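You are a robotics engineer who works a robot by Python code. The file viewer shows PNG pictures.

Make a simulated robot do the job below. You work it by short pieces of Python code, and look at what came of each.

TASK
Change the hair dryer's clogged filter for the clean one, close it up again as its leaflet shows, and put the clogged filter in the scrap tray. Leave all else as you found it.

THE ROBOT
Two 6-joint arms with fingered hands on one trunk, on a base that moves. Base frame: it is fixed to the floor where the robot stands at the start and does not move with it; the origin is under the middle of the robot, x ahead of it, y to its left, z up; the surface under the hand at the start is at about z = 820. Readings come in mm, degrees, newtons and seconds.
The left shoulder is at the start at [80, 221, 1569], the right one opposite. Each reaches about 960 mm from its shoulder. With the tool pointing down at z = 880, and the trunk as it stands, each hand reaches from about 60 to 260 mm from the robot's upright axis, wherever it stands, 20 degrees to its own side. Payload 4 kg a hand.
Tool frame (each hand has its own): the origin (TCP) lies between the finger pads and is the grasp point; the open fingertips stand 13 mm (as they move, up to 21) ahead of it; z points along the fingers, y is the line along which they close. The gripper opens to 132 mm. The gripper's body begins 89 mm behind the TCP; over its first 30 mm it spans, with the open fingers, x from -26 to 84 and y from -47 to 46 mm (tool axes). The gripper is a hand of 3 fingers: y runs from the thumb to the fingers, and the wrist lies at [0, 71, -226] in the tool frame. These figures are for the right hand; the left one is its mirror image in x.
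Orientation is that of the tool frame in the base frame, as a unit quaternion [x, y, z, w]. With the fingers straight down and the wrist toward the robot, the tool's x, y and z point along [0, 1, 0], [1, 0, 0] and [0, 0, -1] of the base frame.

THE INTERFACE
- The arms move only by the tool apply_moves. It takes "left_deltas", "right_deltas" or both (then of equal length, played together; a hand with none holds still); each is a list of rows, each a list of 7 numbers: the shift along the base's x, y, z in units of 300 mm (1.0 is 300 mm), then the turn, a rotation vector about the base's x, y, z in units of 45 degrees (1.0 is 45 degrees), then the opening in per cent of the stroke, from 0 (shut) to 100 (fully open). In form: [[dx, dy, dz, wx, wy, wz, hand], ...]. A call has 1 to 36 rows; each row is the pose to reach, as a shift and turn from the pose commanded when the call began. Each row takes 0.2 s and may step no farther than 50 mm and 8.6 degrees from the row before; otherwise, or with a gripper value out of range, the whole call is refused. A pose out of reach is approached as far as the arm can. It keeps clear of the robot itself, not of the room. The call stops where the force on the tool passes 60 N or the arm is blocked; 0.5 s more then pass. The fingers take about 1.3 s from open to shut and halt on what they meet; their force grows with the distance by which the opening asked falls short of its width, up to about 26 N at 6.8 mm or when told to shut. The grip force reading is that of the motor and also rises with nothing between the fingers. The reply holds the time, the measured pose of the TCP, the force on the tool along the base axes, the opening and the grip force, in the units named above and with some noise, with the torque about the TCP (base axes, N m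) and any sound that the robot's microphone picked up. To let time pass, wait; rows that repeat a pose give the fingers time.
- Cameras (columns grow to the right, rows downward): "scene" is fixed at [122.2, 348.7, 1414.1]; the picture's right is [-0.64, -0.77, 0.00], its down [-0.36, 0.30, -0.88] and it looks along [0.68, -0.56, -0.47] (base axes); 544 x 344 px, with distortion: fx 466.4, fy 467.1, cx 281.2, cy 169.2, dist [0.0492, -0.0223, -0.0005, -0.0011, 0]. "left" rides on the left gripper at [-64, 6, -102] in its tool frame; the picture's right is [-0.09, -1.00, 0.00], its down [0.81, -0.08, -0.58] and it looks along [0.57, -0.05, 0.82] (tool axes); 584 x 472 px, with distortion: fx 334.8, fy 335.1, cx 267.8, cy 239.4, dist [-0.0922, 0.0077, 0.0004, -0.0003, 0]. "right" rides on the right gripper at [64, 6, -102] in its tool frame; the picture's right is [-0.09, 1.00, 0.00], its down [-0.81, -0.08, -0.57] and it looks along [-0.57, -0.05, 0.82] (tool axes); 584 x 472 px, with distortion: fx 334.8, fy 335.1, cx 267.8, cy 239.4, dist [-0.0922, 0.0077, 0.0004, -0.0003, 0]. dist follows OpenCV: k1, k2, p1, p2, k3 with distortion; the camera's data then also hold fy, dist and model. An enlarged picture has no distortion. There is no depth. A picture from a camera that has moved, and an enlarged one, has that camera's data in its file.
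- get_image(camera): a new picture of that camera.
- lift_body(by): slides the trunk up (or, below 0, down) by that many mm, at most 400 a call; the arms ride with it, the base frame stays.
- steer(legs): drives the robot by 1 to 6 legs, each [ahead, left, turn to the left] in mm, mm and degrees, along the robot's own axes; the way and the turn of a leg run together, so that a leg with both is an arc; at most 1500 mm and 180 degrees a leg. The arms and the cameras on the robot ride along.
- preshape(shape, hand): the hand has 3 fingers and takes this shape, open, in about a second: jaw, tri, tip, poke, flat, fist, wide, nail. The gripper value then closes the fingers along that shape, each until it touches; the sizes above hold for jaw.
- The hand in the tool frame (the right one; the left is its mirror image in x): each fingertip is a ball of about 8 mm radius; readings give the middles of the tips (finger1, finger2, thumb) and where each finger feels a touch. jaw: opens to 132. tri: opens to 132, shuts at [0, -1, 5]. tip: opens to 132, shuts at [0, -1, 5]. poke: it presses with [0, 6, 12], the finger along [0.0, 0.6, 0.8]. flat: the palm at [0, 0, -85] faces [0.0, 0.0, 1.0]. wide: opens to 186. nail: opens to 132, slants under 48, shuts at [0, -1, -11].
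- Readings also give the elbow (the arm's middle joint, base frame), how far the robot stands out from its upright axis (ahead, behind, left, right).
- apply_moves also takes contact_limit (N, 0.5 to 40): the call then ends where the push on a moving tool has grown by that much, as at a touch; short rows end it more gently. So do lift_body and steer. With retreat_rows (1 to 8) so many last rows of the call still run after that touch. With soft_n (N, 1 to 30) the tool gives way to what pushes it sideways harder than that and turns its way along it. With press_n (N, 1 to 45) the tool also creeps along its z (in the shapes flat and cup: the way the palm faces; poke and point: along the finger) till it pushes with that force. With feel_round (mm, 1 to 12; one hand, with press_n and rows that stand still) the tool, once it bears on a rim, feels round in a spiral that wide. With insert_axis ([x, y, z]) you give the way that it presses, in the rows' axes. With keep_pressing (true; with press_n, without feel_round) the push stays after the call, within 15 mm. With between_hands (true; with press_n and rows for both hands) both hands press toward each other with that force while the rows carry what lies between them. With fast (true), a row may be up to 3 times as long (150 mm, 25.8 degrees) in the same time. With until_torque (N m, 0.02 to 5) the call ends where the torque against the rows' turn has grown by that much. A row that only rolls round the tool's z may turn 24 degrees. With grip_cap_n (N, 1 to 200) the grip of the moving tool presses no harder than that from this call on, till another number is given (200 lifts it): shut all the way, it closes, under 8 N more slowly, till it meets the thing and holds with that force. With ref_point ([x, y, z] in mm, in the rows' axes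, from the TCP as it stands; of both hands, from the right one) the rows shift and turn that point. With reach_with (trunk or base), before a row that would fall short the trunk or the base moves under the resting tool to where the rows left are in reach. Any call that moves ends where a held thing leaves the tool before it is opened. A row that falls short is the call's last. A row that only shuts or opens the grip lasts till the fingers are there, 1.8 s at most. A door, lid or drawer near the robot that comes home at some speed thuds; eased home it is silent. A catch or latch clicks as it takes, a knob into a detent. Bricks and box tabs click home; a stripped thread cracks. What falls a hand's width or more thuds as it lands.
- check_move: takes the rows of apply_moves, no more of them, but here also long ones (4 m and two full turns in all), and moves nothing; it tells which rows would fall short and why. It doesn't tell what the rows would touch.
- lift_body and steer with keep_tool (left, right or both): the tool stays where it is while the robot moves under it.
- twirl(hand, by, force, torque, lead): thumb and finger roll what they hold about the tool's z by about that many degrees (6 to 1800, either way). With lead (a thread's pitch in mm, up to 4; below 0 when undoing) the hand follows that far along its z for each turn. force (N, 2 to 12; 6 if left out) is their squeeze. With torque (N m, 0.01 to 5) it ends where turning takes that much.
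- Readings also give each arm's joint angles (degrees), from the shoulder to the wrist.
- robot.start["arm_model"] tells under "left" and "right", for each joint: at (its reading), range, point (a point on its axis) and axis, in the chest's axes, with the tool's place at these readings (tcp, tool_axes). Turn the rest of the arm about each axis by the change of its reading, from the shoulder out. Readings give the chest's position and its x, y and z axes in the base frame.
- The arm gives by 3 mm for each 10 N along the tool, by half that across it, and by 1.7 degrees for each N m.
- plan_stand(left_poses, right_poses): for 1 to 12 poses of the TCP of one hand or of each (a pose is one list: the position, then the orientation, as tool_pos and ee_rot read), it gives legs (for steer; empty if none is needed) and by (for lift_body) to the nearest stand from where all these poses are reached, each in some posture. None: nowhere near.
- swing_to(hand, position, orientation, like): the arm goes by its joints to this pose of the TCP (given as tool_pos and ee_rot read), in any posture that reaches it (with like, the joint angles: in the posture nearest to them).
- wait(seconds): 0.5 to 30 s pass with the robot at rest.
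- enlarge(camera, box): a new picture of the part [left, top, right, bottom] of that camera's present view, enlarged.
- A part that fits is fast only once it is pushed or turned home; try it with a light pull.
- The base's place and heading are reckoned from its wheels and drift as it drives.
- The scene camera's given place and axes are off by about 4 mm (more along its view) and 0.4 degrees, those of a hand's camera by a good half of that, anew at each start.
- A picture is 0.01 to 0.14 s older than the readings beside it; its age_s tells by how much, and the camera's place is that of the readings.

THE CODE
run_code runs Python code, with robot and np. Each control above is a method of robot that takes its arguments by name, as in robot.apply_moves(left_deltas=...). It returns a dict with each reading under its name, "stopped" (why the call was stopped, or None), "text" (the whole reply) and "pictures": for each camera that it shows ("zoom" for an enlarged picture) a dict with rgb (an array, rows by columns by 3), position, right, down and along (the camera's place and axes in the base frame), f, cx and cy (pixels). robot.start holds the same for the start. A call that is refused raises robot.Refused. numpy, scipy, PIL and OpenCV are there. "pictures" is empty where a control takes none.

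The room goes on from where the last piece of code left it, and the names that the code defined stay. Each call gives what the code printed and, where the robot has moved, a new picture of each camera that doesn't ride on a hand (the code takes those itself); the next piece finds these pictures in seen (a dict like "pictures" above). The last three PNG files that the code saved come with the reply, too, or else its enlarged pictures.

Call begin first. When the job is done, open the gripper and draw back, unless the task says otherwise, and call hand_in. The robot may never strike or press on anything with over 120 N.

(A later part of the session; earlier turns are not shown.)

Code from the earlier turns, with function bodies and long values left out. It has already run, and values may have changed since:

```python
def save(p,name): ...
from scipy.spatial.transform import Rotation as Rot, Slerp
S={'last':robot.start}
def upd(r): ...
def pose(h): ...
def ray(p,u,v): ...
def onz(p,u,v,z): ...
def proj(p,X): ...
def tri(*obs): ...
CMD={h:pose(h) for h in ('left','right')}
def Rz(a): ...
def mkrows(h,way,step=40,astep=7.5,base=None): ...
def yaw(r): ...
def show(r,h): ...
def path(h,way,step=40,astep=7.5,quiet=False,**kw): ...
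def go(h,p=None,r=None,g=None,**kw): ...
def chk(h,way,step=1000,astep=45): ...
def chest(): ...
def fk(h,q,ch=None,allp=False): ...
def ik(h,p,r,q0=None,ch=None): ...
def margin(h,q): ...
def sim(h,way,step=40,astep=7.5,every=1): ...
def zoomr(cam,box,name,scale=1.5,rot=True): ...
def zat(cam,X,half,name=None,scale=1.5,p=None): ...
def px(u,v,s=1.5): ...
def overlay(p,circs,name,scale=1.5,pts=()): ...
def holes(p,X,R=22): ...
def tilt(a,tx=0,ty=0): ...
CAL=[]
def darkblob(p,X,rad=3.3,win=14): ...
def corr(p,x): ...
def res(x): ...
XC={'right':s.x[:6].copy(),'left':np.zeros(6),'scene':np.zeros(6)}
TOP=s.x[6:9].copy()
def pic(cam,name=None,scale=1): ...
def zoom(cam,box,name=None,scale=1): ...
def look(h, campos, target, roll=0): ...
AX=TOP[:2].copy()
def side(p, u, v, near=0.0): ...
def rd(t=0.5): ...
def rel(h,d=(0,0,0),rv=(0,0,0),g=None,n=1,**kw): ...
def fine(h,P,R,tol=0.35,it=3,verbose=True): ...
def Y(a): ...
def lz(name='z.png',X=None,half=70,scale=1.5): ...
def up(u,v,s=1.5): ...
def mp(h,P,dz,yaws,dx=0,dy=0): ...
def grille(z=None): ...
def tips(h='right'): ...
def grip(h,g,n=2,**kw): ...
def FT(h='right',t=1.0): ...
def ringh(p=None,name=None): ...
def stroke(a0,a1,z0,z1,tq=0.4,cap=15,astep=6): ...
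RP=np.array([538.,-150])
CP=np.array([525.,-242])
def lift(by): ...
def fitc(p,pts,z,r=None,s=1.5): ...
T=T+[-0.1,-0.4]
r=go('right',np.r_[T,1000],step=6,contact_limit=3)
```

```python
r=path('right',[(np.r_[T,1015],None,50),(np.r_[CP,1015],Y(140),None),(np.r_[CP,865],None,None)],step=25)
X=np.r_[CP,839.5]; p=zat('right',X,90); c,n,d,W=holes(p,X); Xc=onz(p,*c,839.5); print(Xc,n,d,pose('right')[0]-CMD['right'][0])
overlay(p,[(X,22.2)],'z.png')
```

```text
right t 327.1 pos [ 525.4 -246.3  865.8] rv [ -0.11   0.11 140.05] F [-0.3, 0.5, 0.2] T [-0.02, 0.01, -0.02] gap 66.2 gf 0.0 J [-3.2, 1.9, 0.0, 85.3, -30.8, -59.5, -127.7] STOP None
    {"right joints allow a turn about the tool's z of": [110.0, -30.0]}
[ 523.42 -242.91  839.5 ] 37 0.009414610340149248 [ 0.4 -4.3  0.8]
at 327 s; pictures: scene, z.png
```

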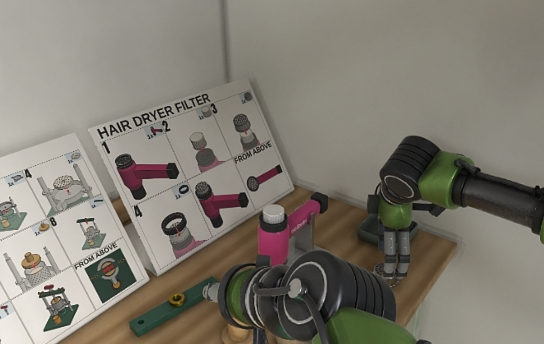

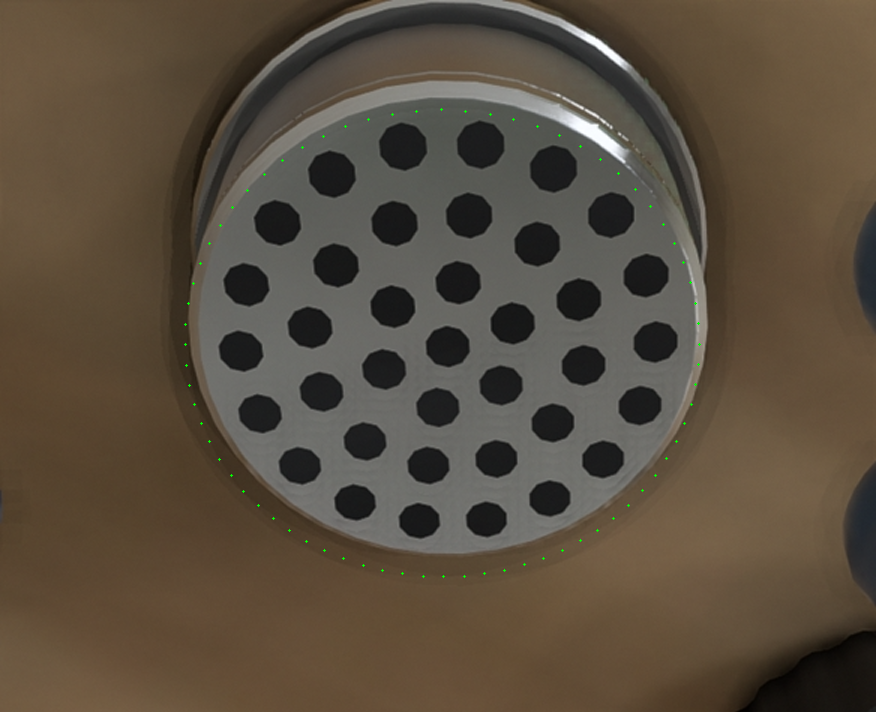

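```python
CMD['right']=(pose('right')[0],Y(140)); CP2=np.array([525.5,-243.4])
r=go('right',np.r_[CP2,837.5],step=5,contact_limit=2.5)
grip('right',40); grip('right',0,4,grip_cap_n=8); FT()
r=go('right',np.r_[CP2,860],step=5,contact_limit=3); FT()
pic('right','r.png',1.5)
w=[(np.r_[CP2,1015],None,None),(np.r_[AX,1015],Y(86),None),(np.r_[AX,1000],None,None)]
if 33<S['last']['right_finger_gap']<41:
    r=path('right',w,step=25); LZ=lz('z.png',X=np.r_[AX,970],half=55); RZ=zat('right',np.r_[AX,980],100,'z1.png')
```

```text
right t 328.8 pos [ 523.5 -240.1  837.1] rv [ -0.11   0.11 140.05] F [-0.5, 0.3, 0.3] T [-0.01, 0.01, -0.01] gap 66.2 gf 0.1 J [-4.0, 2.6, 0.0, 79.9, -32.7, -55.9, -124.0] STOP None
    {"right joints allow a turn about the tool's z of": [310.0, -30.0]}
  pos [ 524.9 -239.8  837.6] yaw [ -0.11   0.11 140.05] F [ 0.4 -0.8 -0.3] Ftool [ 0.36 -0.82  0.3 ] T [ 0.02  0.01 -0.04] gap 37.9 gf 6.6 {'right_touch': [[7.8, 23.4, 4.8], [-9.3, 20.4, 5.1], [-0.3, -21.6, 4.8]]}
right t 334.6 pos [ 524.1 -239.1  859.2] rv [ -0.11   0.11 140.05] F [-0.1, -0.5, -0.2] T [0.0, 0.03, 0.0] gap 37.9 gf 6.2 J [-4.1, 1.8, 0.0, 84.5, -31.4, -59.1, -126.3] STOP None
    {'right_touch': [[7.6, 22.4, 4.5], [-8.4, 19.9, 5.4], [-0.4, -20.1, 4.4]], "right joints allow a turn about the tool's z of": [110.0, -30.0]}
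  pos [ 524.2 -239.   859.2] yaw [ -0.11   0.11 140.05] F [-0.6 -0.3 -1. ] Ftool [0.61 0.27 1.  ] T [ 0.03 -0.01  0.02] gap 37.9 gf 6.1 {'right_touch': [[7.2, 22.1, 4.5], [-8.5, 20.2, 4.8], [-0.6, -21.2, 4.1]]}
right t 339.5 pos [ 659.2  -78.8 1001.8] rv [-0.09  0.45 86.22] F [0.0, -0.8, -0.6] T [0.02, 0.01, -0.01] gap 38.1 gf 7.8 J [-20.2, 41.7, 0.0, 48.4, -37.8, -105.2, -71.4] STOP None
    {'right_touch': [[8.9, 22.0, 5.3], [-9.5, 20.0, 5.0], [1.0, -20.5, 4.2]], "right joints allow a turn about the tool's z of": [40.0, -100.0]}
at 339 s; pictures: scene, r.png, z.png, z1.png
```

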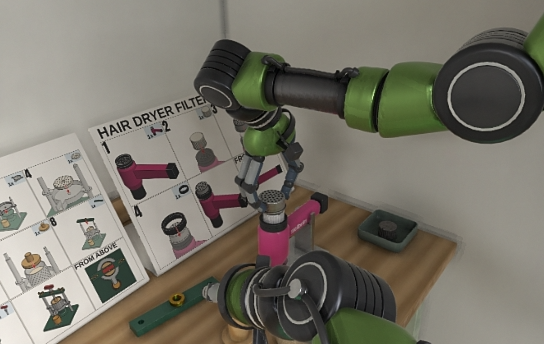

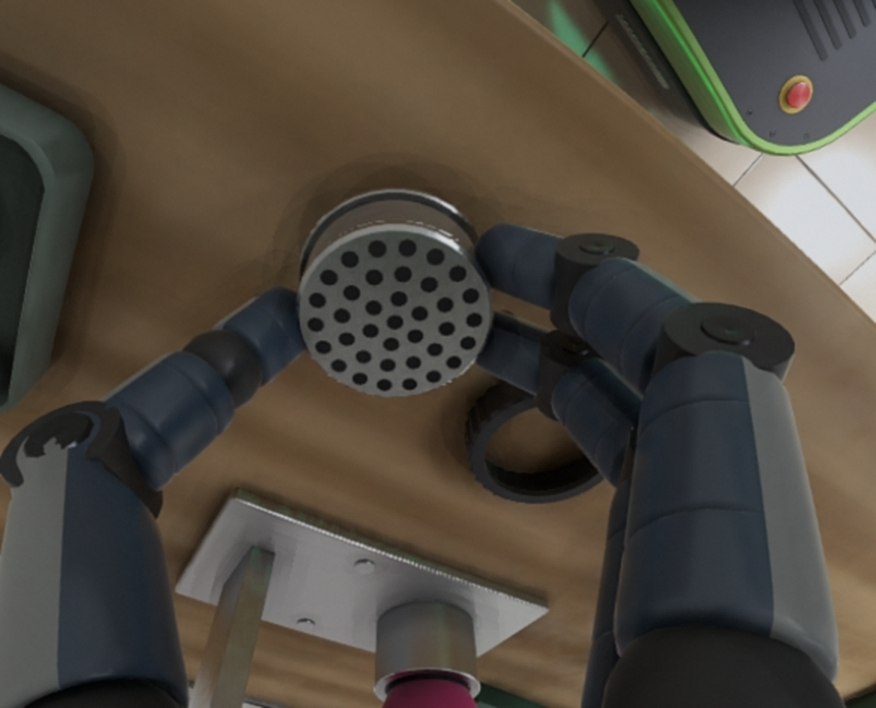

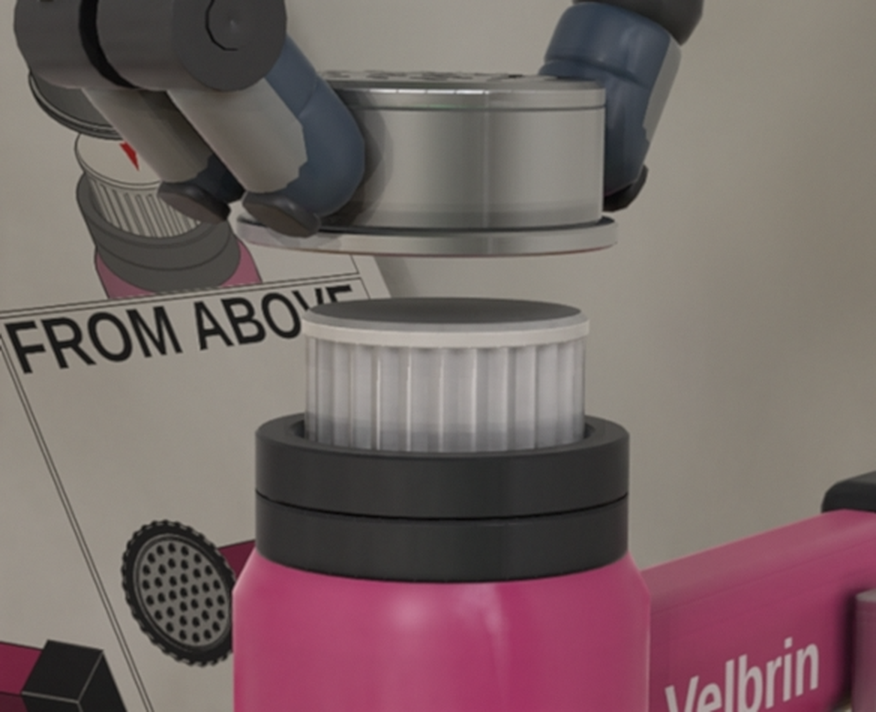

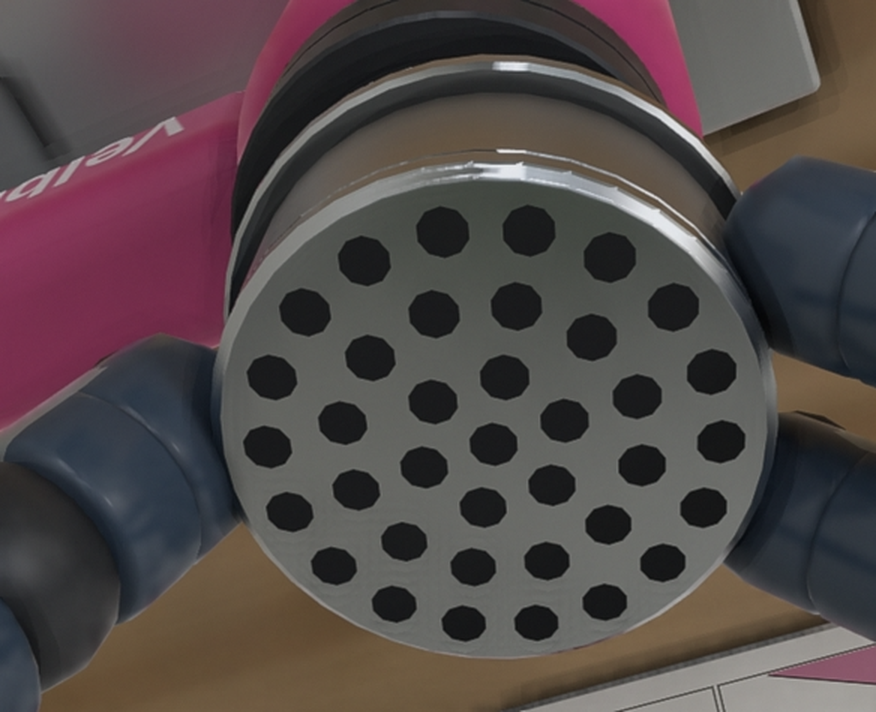

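```python
zb=side(LZ,*up(426,256),27)[1]; zn=side(LZ,*up(442,451),25)[1]; print(zb-zn)
zc=977+zb-zn
c,n,d,W=holes(RZ,np.r_[AX+[-2,5],zc]); print(onz(RZ,*c,zc),n,np.sort(np.linalg.norm(W-W.mean(0),axis=1))[-18:].mean())
neck=[(470,12),(400,22),(330,58),(270,118),(240,175),(232,220),(540,20),(610,55),(660,102)]
print(fitc(RZ,neck,957.5),fitc(RZ,neck,957.5,24.7))
fl=[(495,56),(420,66),(340,106),(275,165),(235,240),(225,300),(570,62),(650,98),(710,152),(740,195)]
print(fitc(RZ,fl,zc-17.3),fitc(RZ,fl,zc-17.3,24.55))
p=corr(CAL[7]['z'],XC['right']); c,n,d,W=holes(p,TOP); print('ref',np.sort(np.linalg.norm(W-W.mean(0),axis=1))[-18:].mean())
```

```text
24.196858426810536
[ 656.7  -77.1 1001.2] 37 18.39215996888874
(array([659.63, -80.66]), np.float64(25.650920992219735)) (array([658.46, -80.84]), array([-0.09, -0.2 , -0.44, -0.21,  0.34,  0.56,  0.23,  0.22,  0.29]))
(array([655.31, -76.73]), np.float64(24.296057156887787)) (array([655.64, -76.71]), array([ 0.1 ,  0.1 , -0.25, -0.18, -0.03,  0.03,  0.33,  0.1 , -0.19, -0.28]))
ref 18.478440393757158
at 339 s; pictures: none, as the robot has not moved
```

```python
T=AX+[1.8,-4.5]
r=go('right',np.r_[T,1000],quiet=True); r=go('right',np.r_[T,994],step=2,contact_limit=2)
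LZ=lz('z.png',X=np.r_[AX,970],half=55); RZ=zat('right',np.r_[AX,970],100,'z1.png')
```

```text
right t 341.3 pos [660.  -83.7 993.6] rv [ 0.    0.36 86.33] F [0.7, 0.7, -0.2] T [-0.01, -0.03, -0.02] gap 38.1 gf 7.9 J [-19.7, 41.9, 0.0, 46.8, -37.6, -103.8, -71.0] STOP None
    {'right_touch': [[9.5, 21.8, 4.8], [-8.5, 19.9, 5.3], [0.2, -21.2, 4.1]], "right joints allow a turn about the tool's z of": [40.0, -100.0]}
at 341 s; pictures: scene, z.png, z1.png
```

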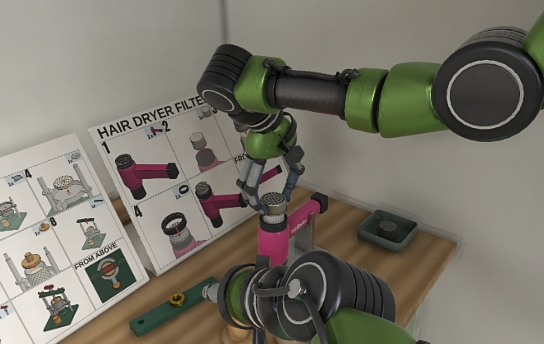

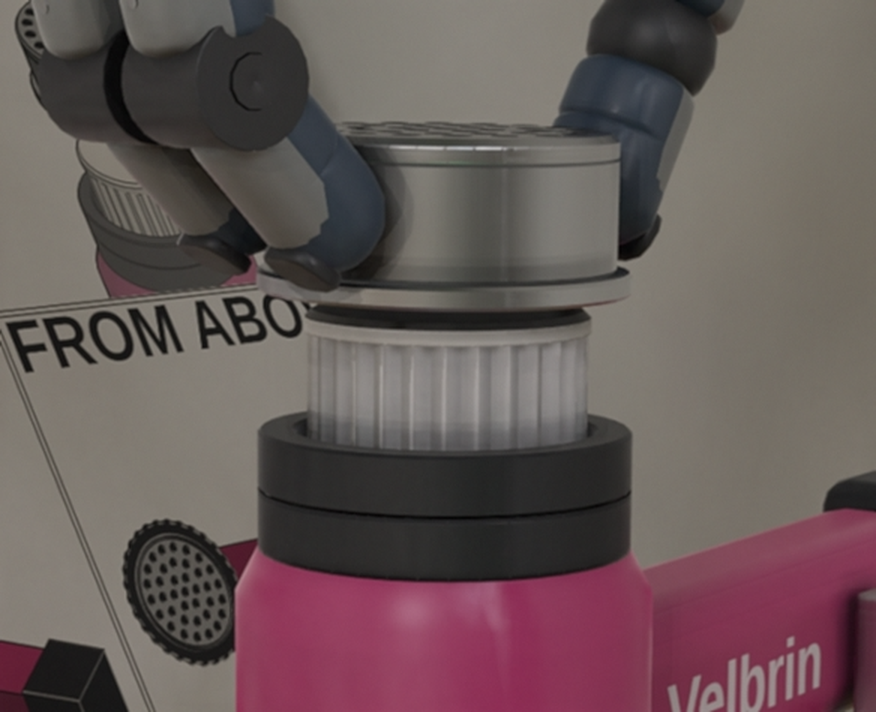

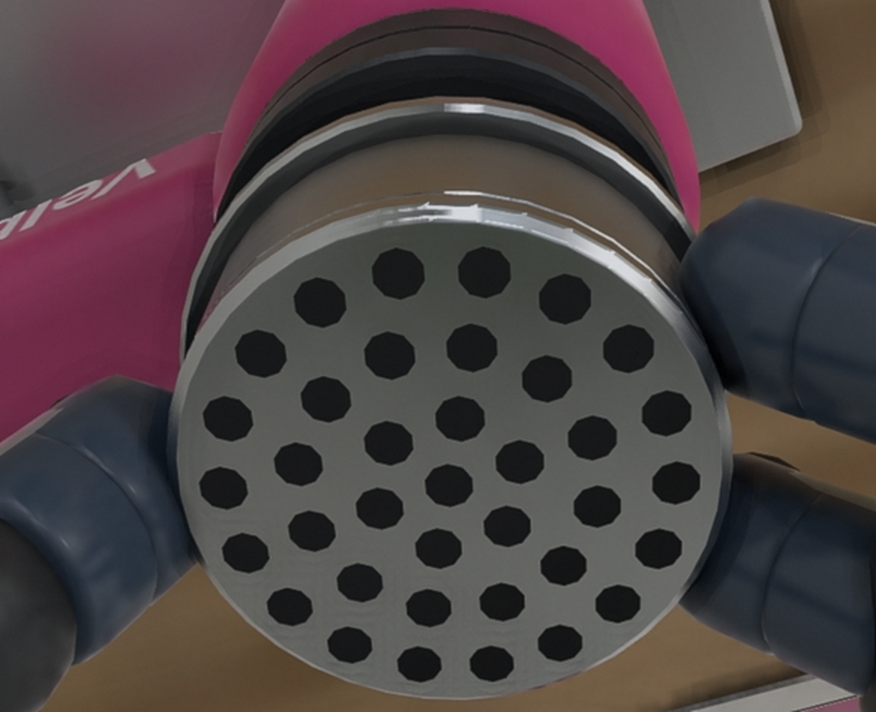

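```python
zb=side(LZ,*up(444,310),25)[1]; zn=side(LZ,*up(444,451),25)[1]; zc=977+zb-zn; print(zb-zn)
c,n,d,W=holes(RZ,np.r_[AX,zc]); print(onz(RZ,*c,zc))
print(fitc(RZ,[(455,46),(380,58),(310,93),(255,150),(225,205),(530,56),(600,92),(655,152),(680,200)],957.5,24.7))
r=go('right',np.r_[T,972],step=1.5,contact_limit=2.5,quiet=True); print(r['stopped']); FT()
LZ=lz('z.png',X=np.r_[AX,965],half=55); RZ=zat('right',np.r_[AX,965],100,'z1.png')
```

```text
17.42672009060834
[658.56 -81.81 994.43]
(array([659.21, -82.01]), array([ 0.24,  0.1 , -0.07, -0.33, -0.28,  0.36,  0.15, -0.32, -0.51]))
stopped in row 15 (right hand): the force on the tool changed by as much as was asked; the commanded pose now lies on the row's line, as far along as the tool got
  pos [659.9 -84.8 974.3] yaw [ 0.    0.36 86.33] F [0.1 1.2 0.8] Ftool [-0.02  1.2  -0.81] T [0.03 0.03 0.01] gap 38.5 gf 8.3 {'right_touch': [[9.0, 22.1, 4.8], [-8.8, 20.4, 5.5], [0.9, -21.2, 3.9]]}
at 346 s; pictures: scene, z.png, z1.png
```

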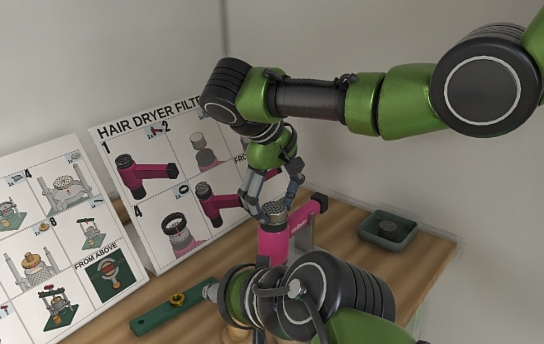

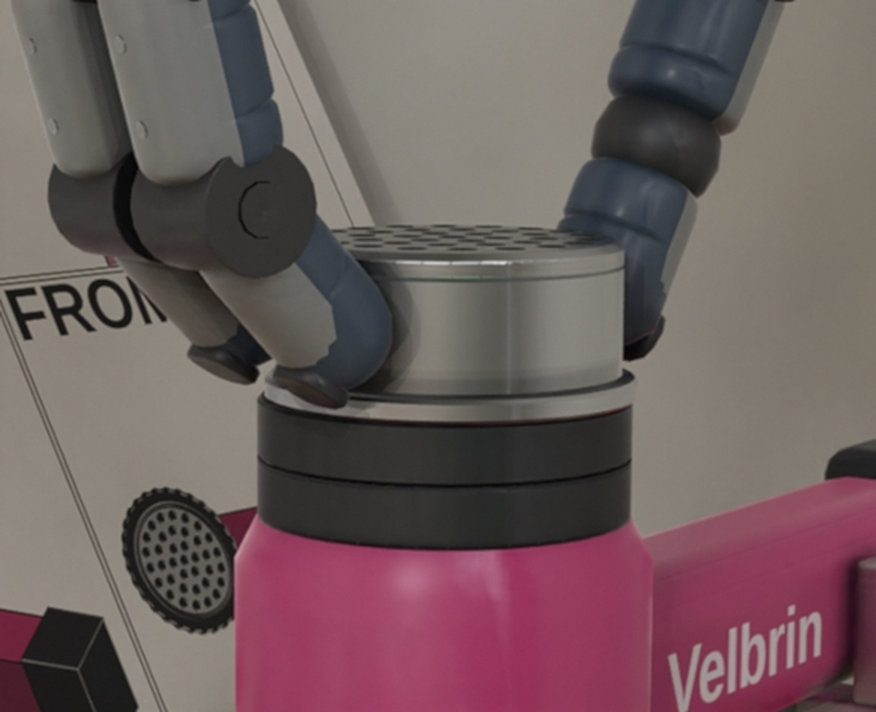

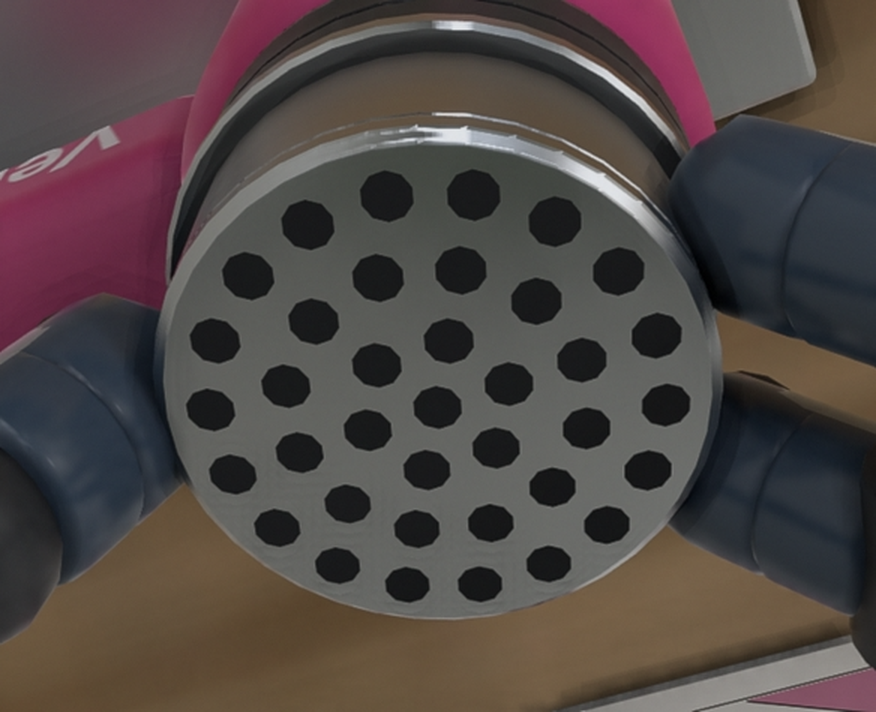

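```python
rel('right',[0.5,0.5,0.2]); FT(t=0.5)
LZ=lz('z0.png',X=np.r_[AX,960],half=40)
```

```text
pos [660.4 -84.6 974.6] yaw [ 0.09  0.27 86.33] F [-0.1  0.1  2.8] Ftool [ 0.12  0.09 -2.8 ] T [ 0.06 -0.02  0.03] gap 37.6 gf 8.7 {'right_touch': [[8.8, 22.4, 4.8], [-8.2, 19.4, 4.7], [-0.7, -21.2, 4.1]]}
at 347 s; pictures: scene, z0.png
```

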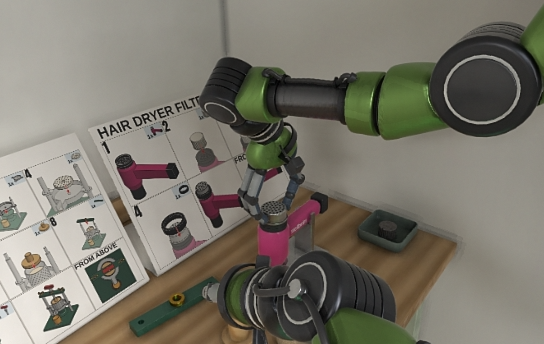

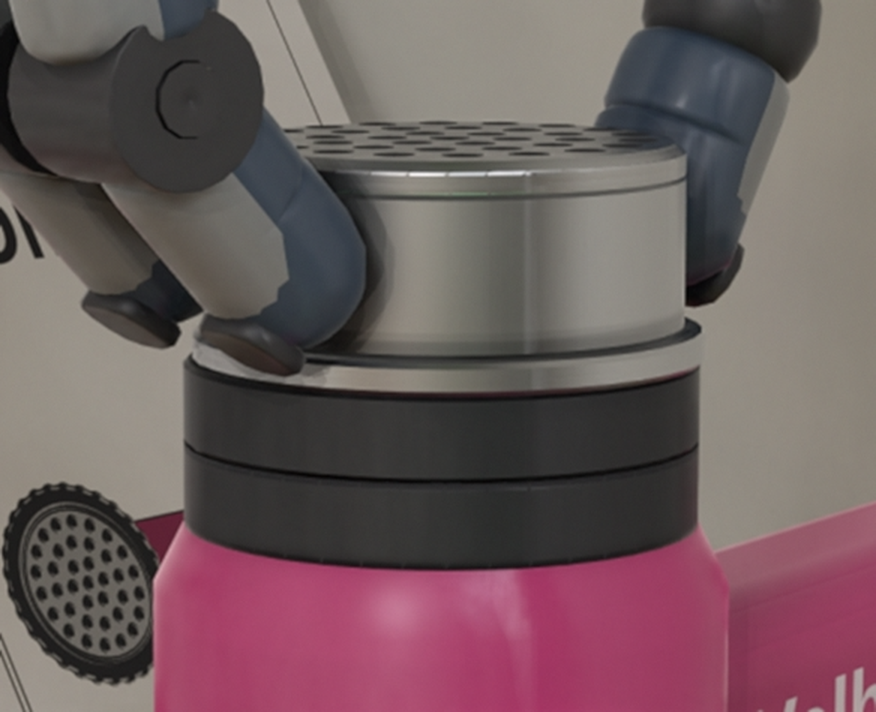

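```python
rel('right',[0.4,0.5,0.8]); FT(t=0.5)
LZ=lz('z0.png',X=np.r_[AX,960],half=40)
grip('right',33,2); grip('right',46,2)
pc=CMD['right'][0]
r=go('right',pc+[0,0,25],step=6,contact_limit=3)
LZ=lz('z1.png',X=np.r_[AX,960],half=40); RZ=zat('right',np.r_[AX,962],100,'z2.png')
```

```text
pos [661.8 -83.4 975.4] yaw [ 0.    0.36 86.33] F [0.1 0.4 0.6] Ftool [-0.07  0.4  -0.6 ] T [ 0.   -0.02  0.01] gap 37.8 gf 8.1 {'right_touch': [[8.9, 22.5, 5.1], [-9.2, 19.9, 4.9], [-0.2, -20.7, 4.3]]}
right t 351.7 pos [661.3 -83.1 999.7] rv [ 0.    0.36 86.33] F [-0.6, -0.8, -0.6] T [-0.01, 0.01, -0.01] gap 60.3 gf 0.0 J [-19.7, 42.0, 0.0, 47.8, -37.8, -104.7, -71.7] STOP None
    {"right joints allow a turn about the tool's z of": [40.0, -100.0]}
at 352 s; pictures: scene, z0.png, z1.png, z2.png
```

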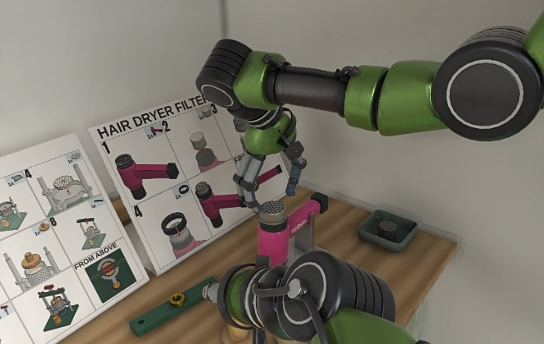

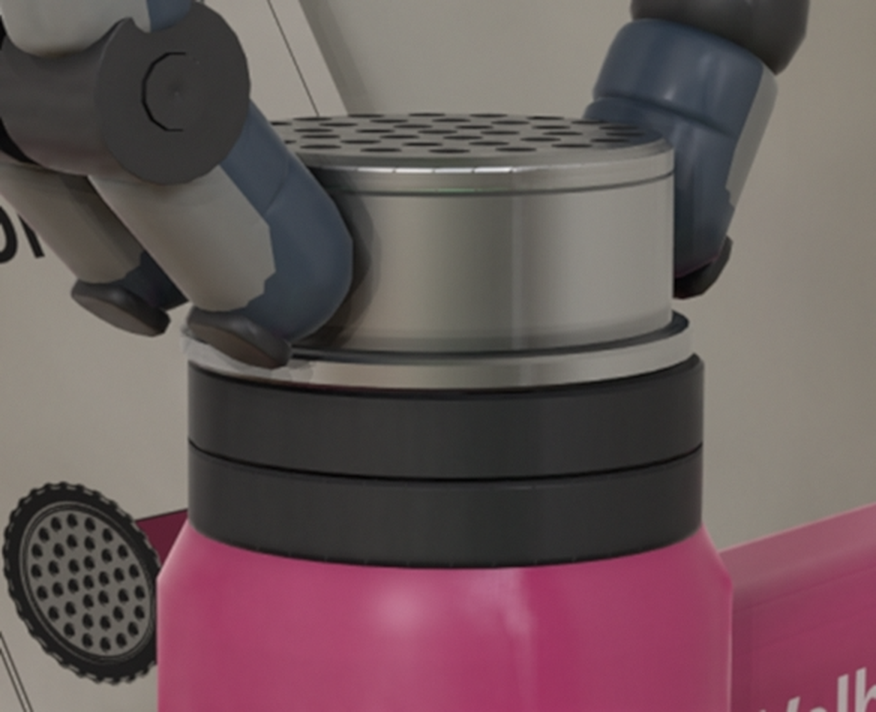

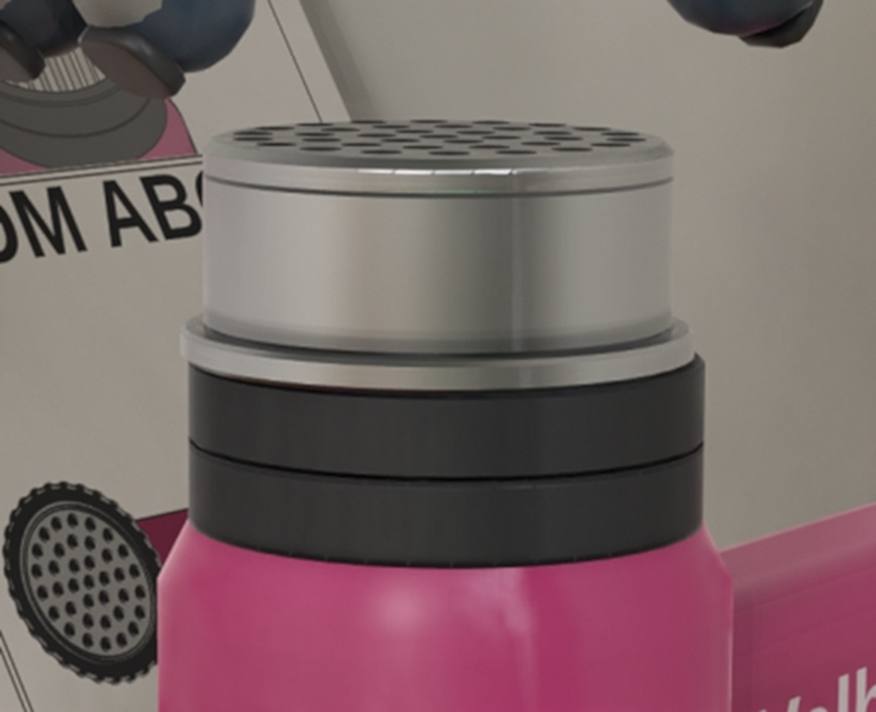

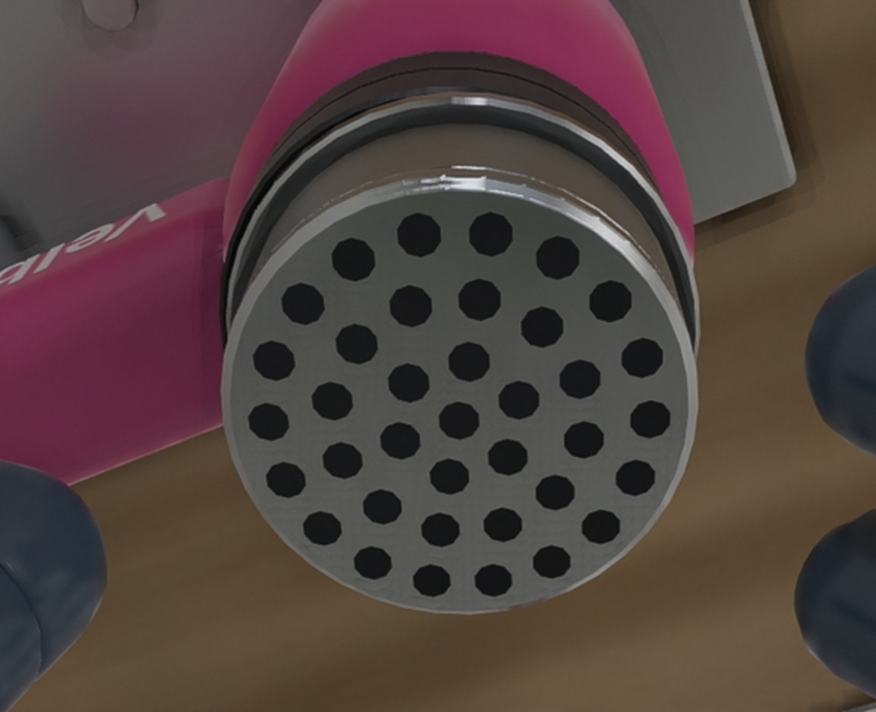

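```python
def Yt(a): return Y(a)*Rot.from_euler('x',-1.5,degrees=True)
r=path('right',[(np.r_[AX,1015],None,58),(np.r_[RP,1015],Yt(125),None),(np.r_[RP,862],None,None)],step=25)
X=np.r_[RP,834]; RZ=zat('right',X,120); overlay(RZ,[(X,23.2),(X,28.2)],'z.png')
```

```text
right t 355.0 pos [ 536.7 -150.8  863.2] rv [  1.39  -1.   125.02] F [-0.3, 0.0, 1.3] T [0.01, -0.02, 0.02] gap 75.5 gf 0.0 J [-16.5, 9.0, 0.0, 76.5, -37.8, -74.8, -101.7] STOP None
    {"right joints allow a turn about the tool's z of": [90.0, -50.0]}
at 355 s; pictures: scene, z.png
```

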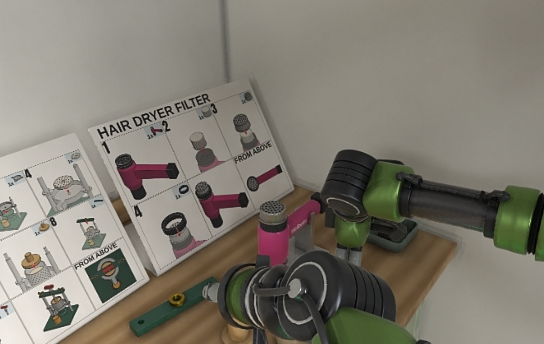

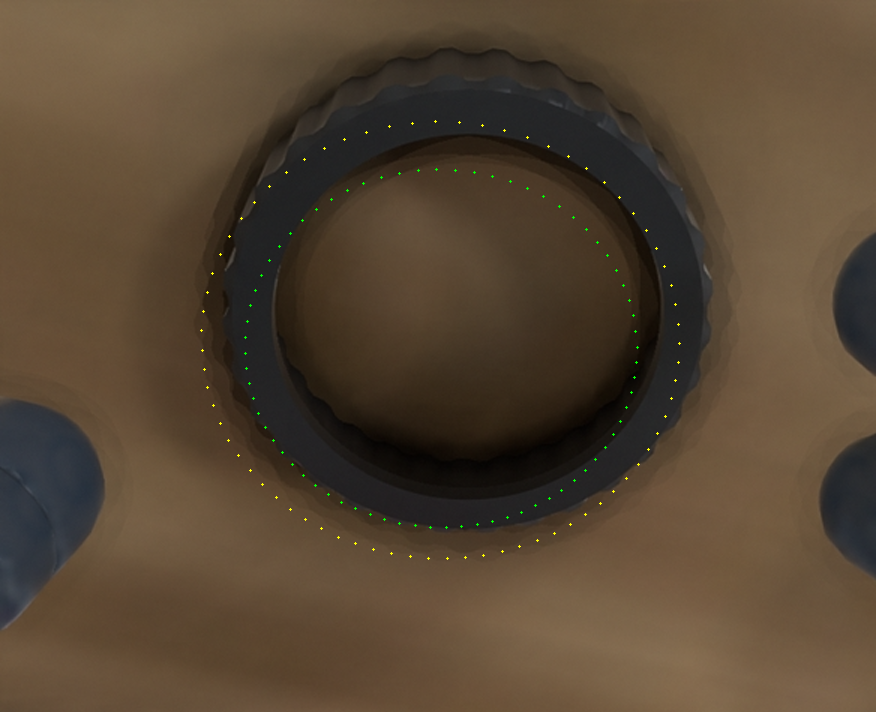

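```python
cr,rr=fitc(RZ,[(467,135),(273,305),(662,310),(467,498),(330,183),(605,185),(330,440),(608,440)],834.3); print(cr,rr)
mv=cr-pose('right')[0][:2]-Y(125).apply([1,1.8,0])[:2]; print(mv)
RP2=CMD['right'][0][:2]+mv
r=go('right',np.r_[RP2,846],step=6,contact_limit=2.5,quiet=True); grip('right',50)
r=go('right',np.r_[RP2,831],step=1.5,contact_limit=2.0,quiet=True); print(r['stopped']); FT()
rel('right',[0,0,0.5])
grip('right',0,4,grip_cap_n=10); FT(); pic('right','r0.png',1.5)
r=go('right',CMD['right'][0]+[0,0,20],step=4,contact_limit=4); FT(); pic('right','r1.png',1.5);
```

```text
[ 532.61 -149.36] 22.661681219417396
[-2.24  0.54]
stopped in row 10 (right hand): the force on the tool changed by as much as was asked; the commanded pose now lies on the row's line, as far along as the tool got
  pos [ 534.9 -148.3  834.6] yaw [  1.39  -1.   125.02] F [-0.1 -0.7  0.1] Ftool [ 0.48 -0.51 -0.11] T [ 0.   -0.03  0.  ] gap 65.2 gf 0.1 {}
  pos [ 534.9 -148.3  834.6] yaw [  1.39  -1.   125.02] F [ 0.1  0.6 -0.1] Ftool [-0.43  0.43  0.11] T [ 0.   -0.02  0.  ] gap 51.6 gf 10.1 {'right_touch': [[10.3, 29.1, 5.0], [-9.1, 28.1, 5.4], [0.7, -27.9, 4.5]]}
right t 364.9 pos [ 534.8 -148.4  855.2] rv [  1.2   -1.   124.91] F [-0.3, 0.6, -0.7] T [-0.01, 0.05, 0.02] gap 51.6 gf 10.2 J [-16.7, 9.1, 0.0, 75.2, -38.1, -74.0, -100.6] STOP None
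    {'right_touch': [[9.0, 28.4, 4.7], [-8.7, 28.2, 5.8], [0.7, -26.7, 3.8]], "right joints allow a turn about the tool's z of": [290.0, -50.0]}
  pos [ 534.9 -148.1  855.4] yaw [  1.39  -1.   124.91] F [ 0.2 -0.7  0.3] Ftool [ 0.24 -0.68 -0.32] T [-0.02 -0.02  0.01] gap 51.6 gf 10.2 {'right_touch': [[9.3, 29.3, 6.4], [-9.3, 27.1, 5.5], [1.8, -26.0, 4.7]]}
at 366 s; pictures: scene, r0.png, r1.png
```

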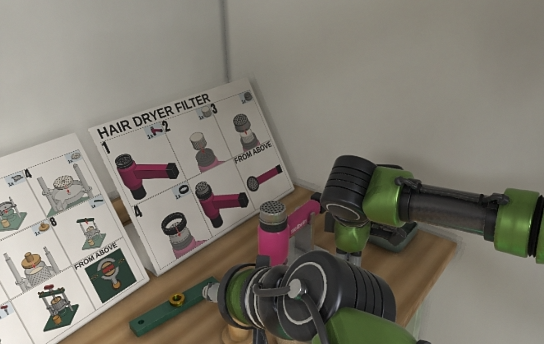

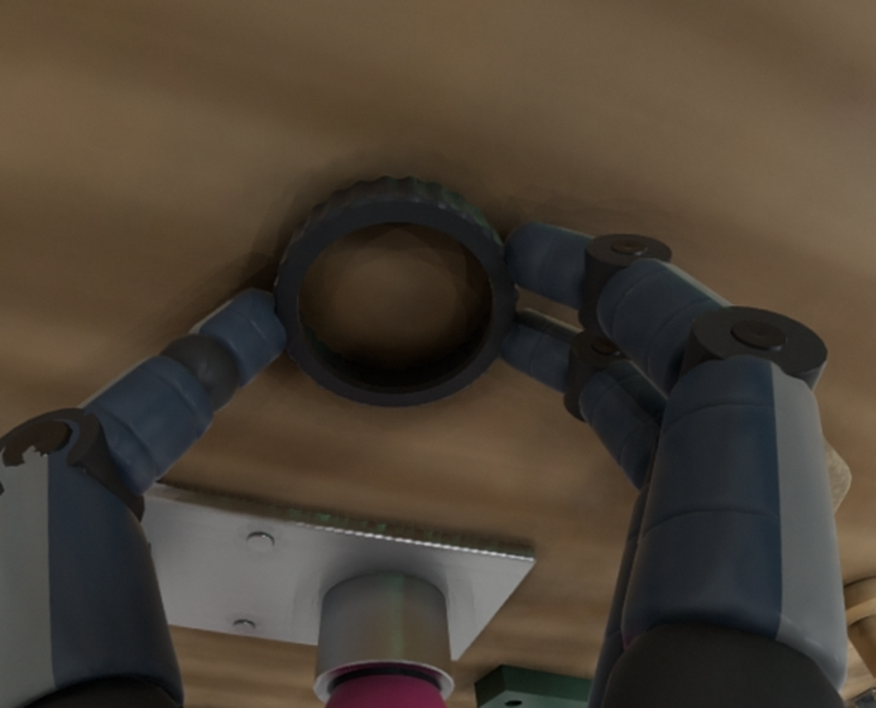

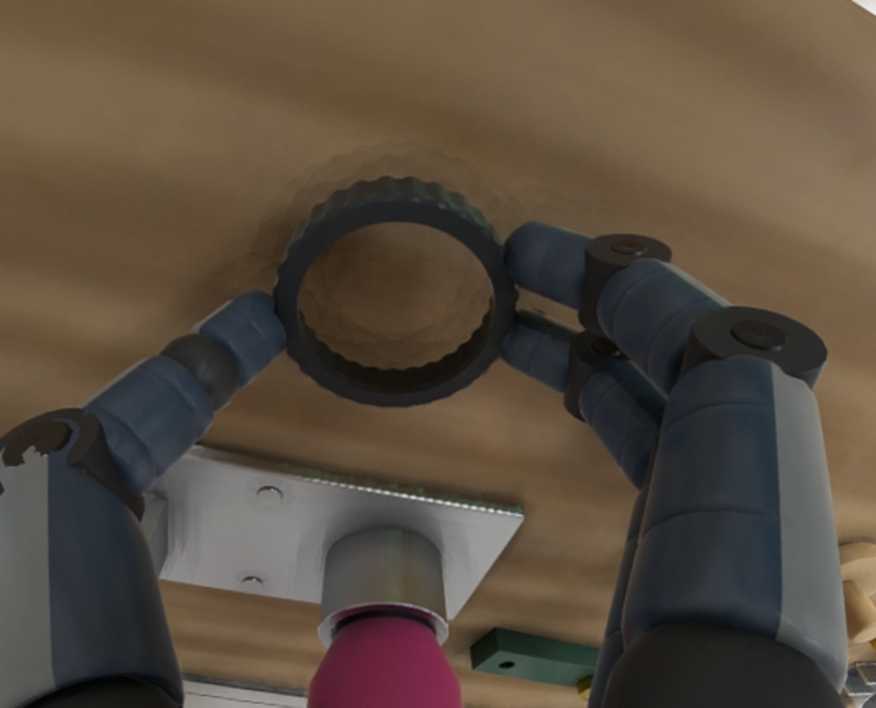

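```python
pc=CMD['right'][0]
r=path('right',[(np.r_[pc[:2],1015],Yt(125),None),(np.r_[AX,1015],Yt(90),None),(np.r_[AX,998],None,None)],step=25)
LZ=lz('z.png',X=np.r_[AX,972],half=55); RZ=zat('right',np.r_[AX,978],120,'z1.png')
```

```text
right t 369.1 pos [662.  -83.3 999.9] rv [ 0.99 -1.17 89.77] F [0.0, -0.3, 0.0] T [-0.01, 0.03, -0.01] gap 51.1 gf 10.1 J [-19.3, 39.9, 0.0, 51.9, -37.2, -103.2, -75.5] STOP None
    {'right_touch': [[10.0, 28.4, 5.1], [-8.7, 26.3, 4.2], [0.6, -27.9, 4.4]], "right joints allow a turn about the tool's z of": [50.0, -90.0]}
at 369 s; pictures: scene, z.png, z1.png
```

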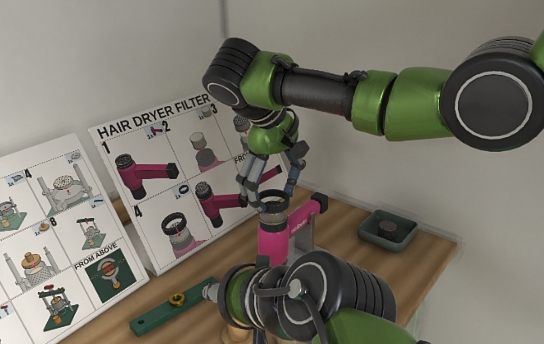

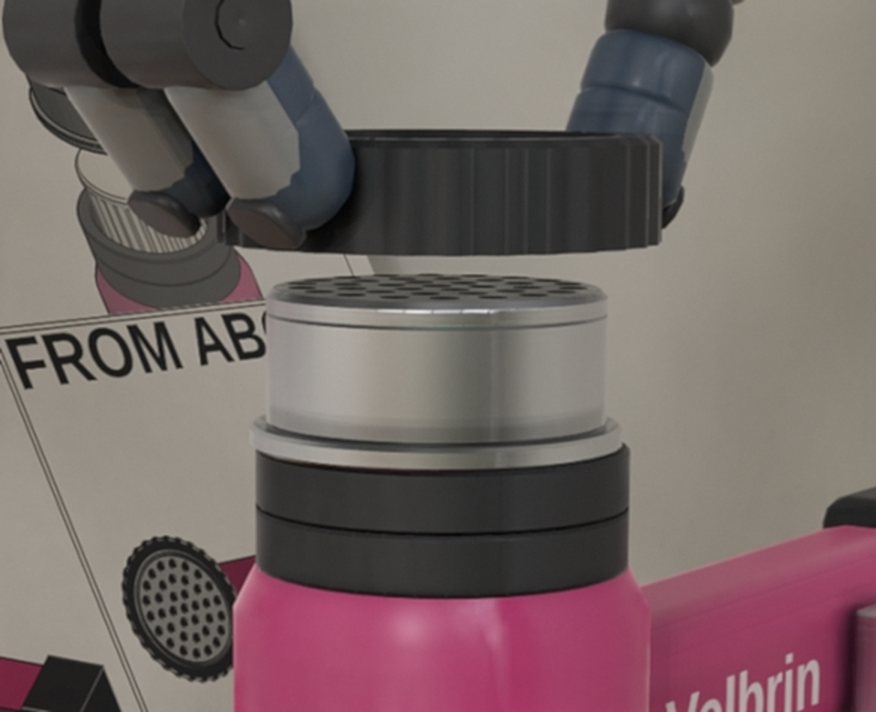

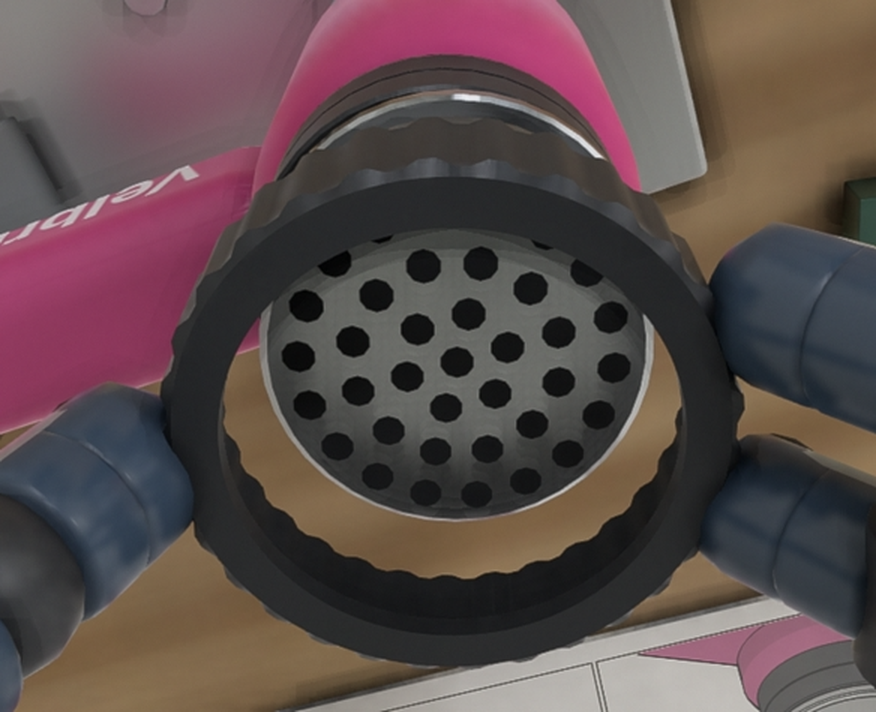

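```python
zb=side(LZ,*up(440,255),29)[1]; zt=side(LZ,*up(440,137),28)[1]; zn=side(LZ,*up(442,468),25)[1]; zr=957.5+zt-zn; print(zb-zn,zt-zn)
print('ring',fitc(RZ,[(450,229),(218,420),(684,425),(450,634),(290,285),(615,283),(290,575),(612,580)],zr))
print('cap',onz(RZ,*px(456,361),977))
print('neck',fitc(RZ,[(450,55),(380,66),(320,102),(280,160),(520,67),(580,105),(612,155)],941.5,24.7))
print([side(LZ,*up(*uv)) for uv in [(222,240),(662,235),(266,300),(607,300),(256,470),(629,470)]])
```

```text
26.531907361090703 40.59567196218438
ring (array([659.58, -81.84]), np.float64(22.802238158833536))
cap [659.93 -81.32 977.  ]
neck (array([659.46, -81.74]), array([-0.31, -0.1 ,  0.15,  0.14,  0.01,  0.29, -0.01]))
[array([-27.63, 985.95]), array([ 30.01, 986.73]), array([-21.92, 978.08]), array([ 22.9 , 978.18]), array([-23.41, 955.46]), array([ 26.09, 955.57])]
at 369 s; pictures: none, as the robot has not moved
```

```python
T=AX+[0.2,0.3]
r=go('right',np.r_[T,983],step=3,contact_limit=2.5,quiet=True); print(r['stopped']); FT(t=0.5); lz('z0.png',X=np.r_[AX,965],half=50)
if not r['stopped']:
    r=go('right',np.r_[T,965],step=1,contact_limit=2.5,quiet=True); print(r['stopped']); FT()
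LZ=lz('z1.png',X=np.r_[AX,965],half=50); RZ=zat('right',np.r_[AX,968],120,'z2.png'); print(ringh())
```

```text
None
  pos [661.  -82.6 981.6] yaw [ 0.9  -1.26 89.88] F [ 0.1 -0.4  0.1] Ftool [-0.1  -0.4  -0.11] T [-0.02 -0.03 -0.01] gap 51.1 gf 10.1 {'right_touch': [[10.6, 28.5, 4.8], [-9.0, 26.5, 4.5], [2.0, -27.7, 4.2]]}
stopped in row 15 (right hand): the force on the tool changed by as much as was asked; the commanded pose now lies on the row's line, as far along as the tool got
  pos [660.1 -83.1 972.1] yaw [ 0.99 -1.17 89.88] F [ 0.2 -0.9 -0.1] Ftool [-0.2  -0.9   0.08] T [-0.02 -0.01  0.01] gap 51.1 gf 9.9 {'right_touch': [[9.3, 28.4, 4.5], [-9.6, 26.9, 4.8], [-0.1, -28.4, 4.5]]}
(np.float64(943.8), np.float64(973.51), np.float64(29.71))
at 376 s; pictures: scene, z0.png, z1.png, z2.png
```

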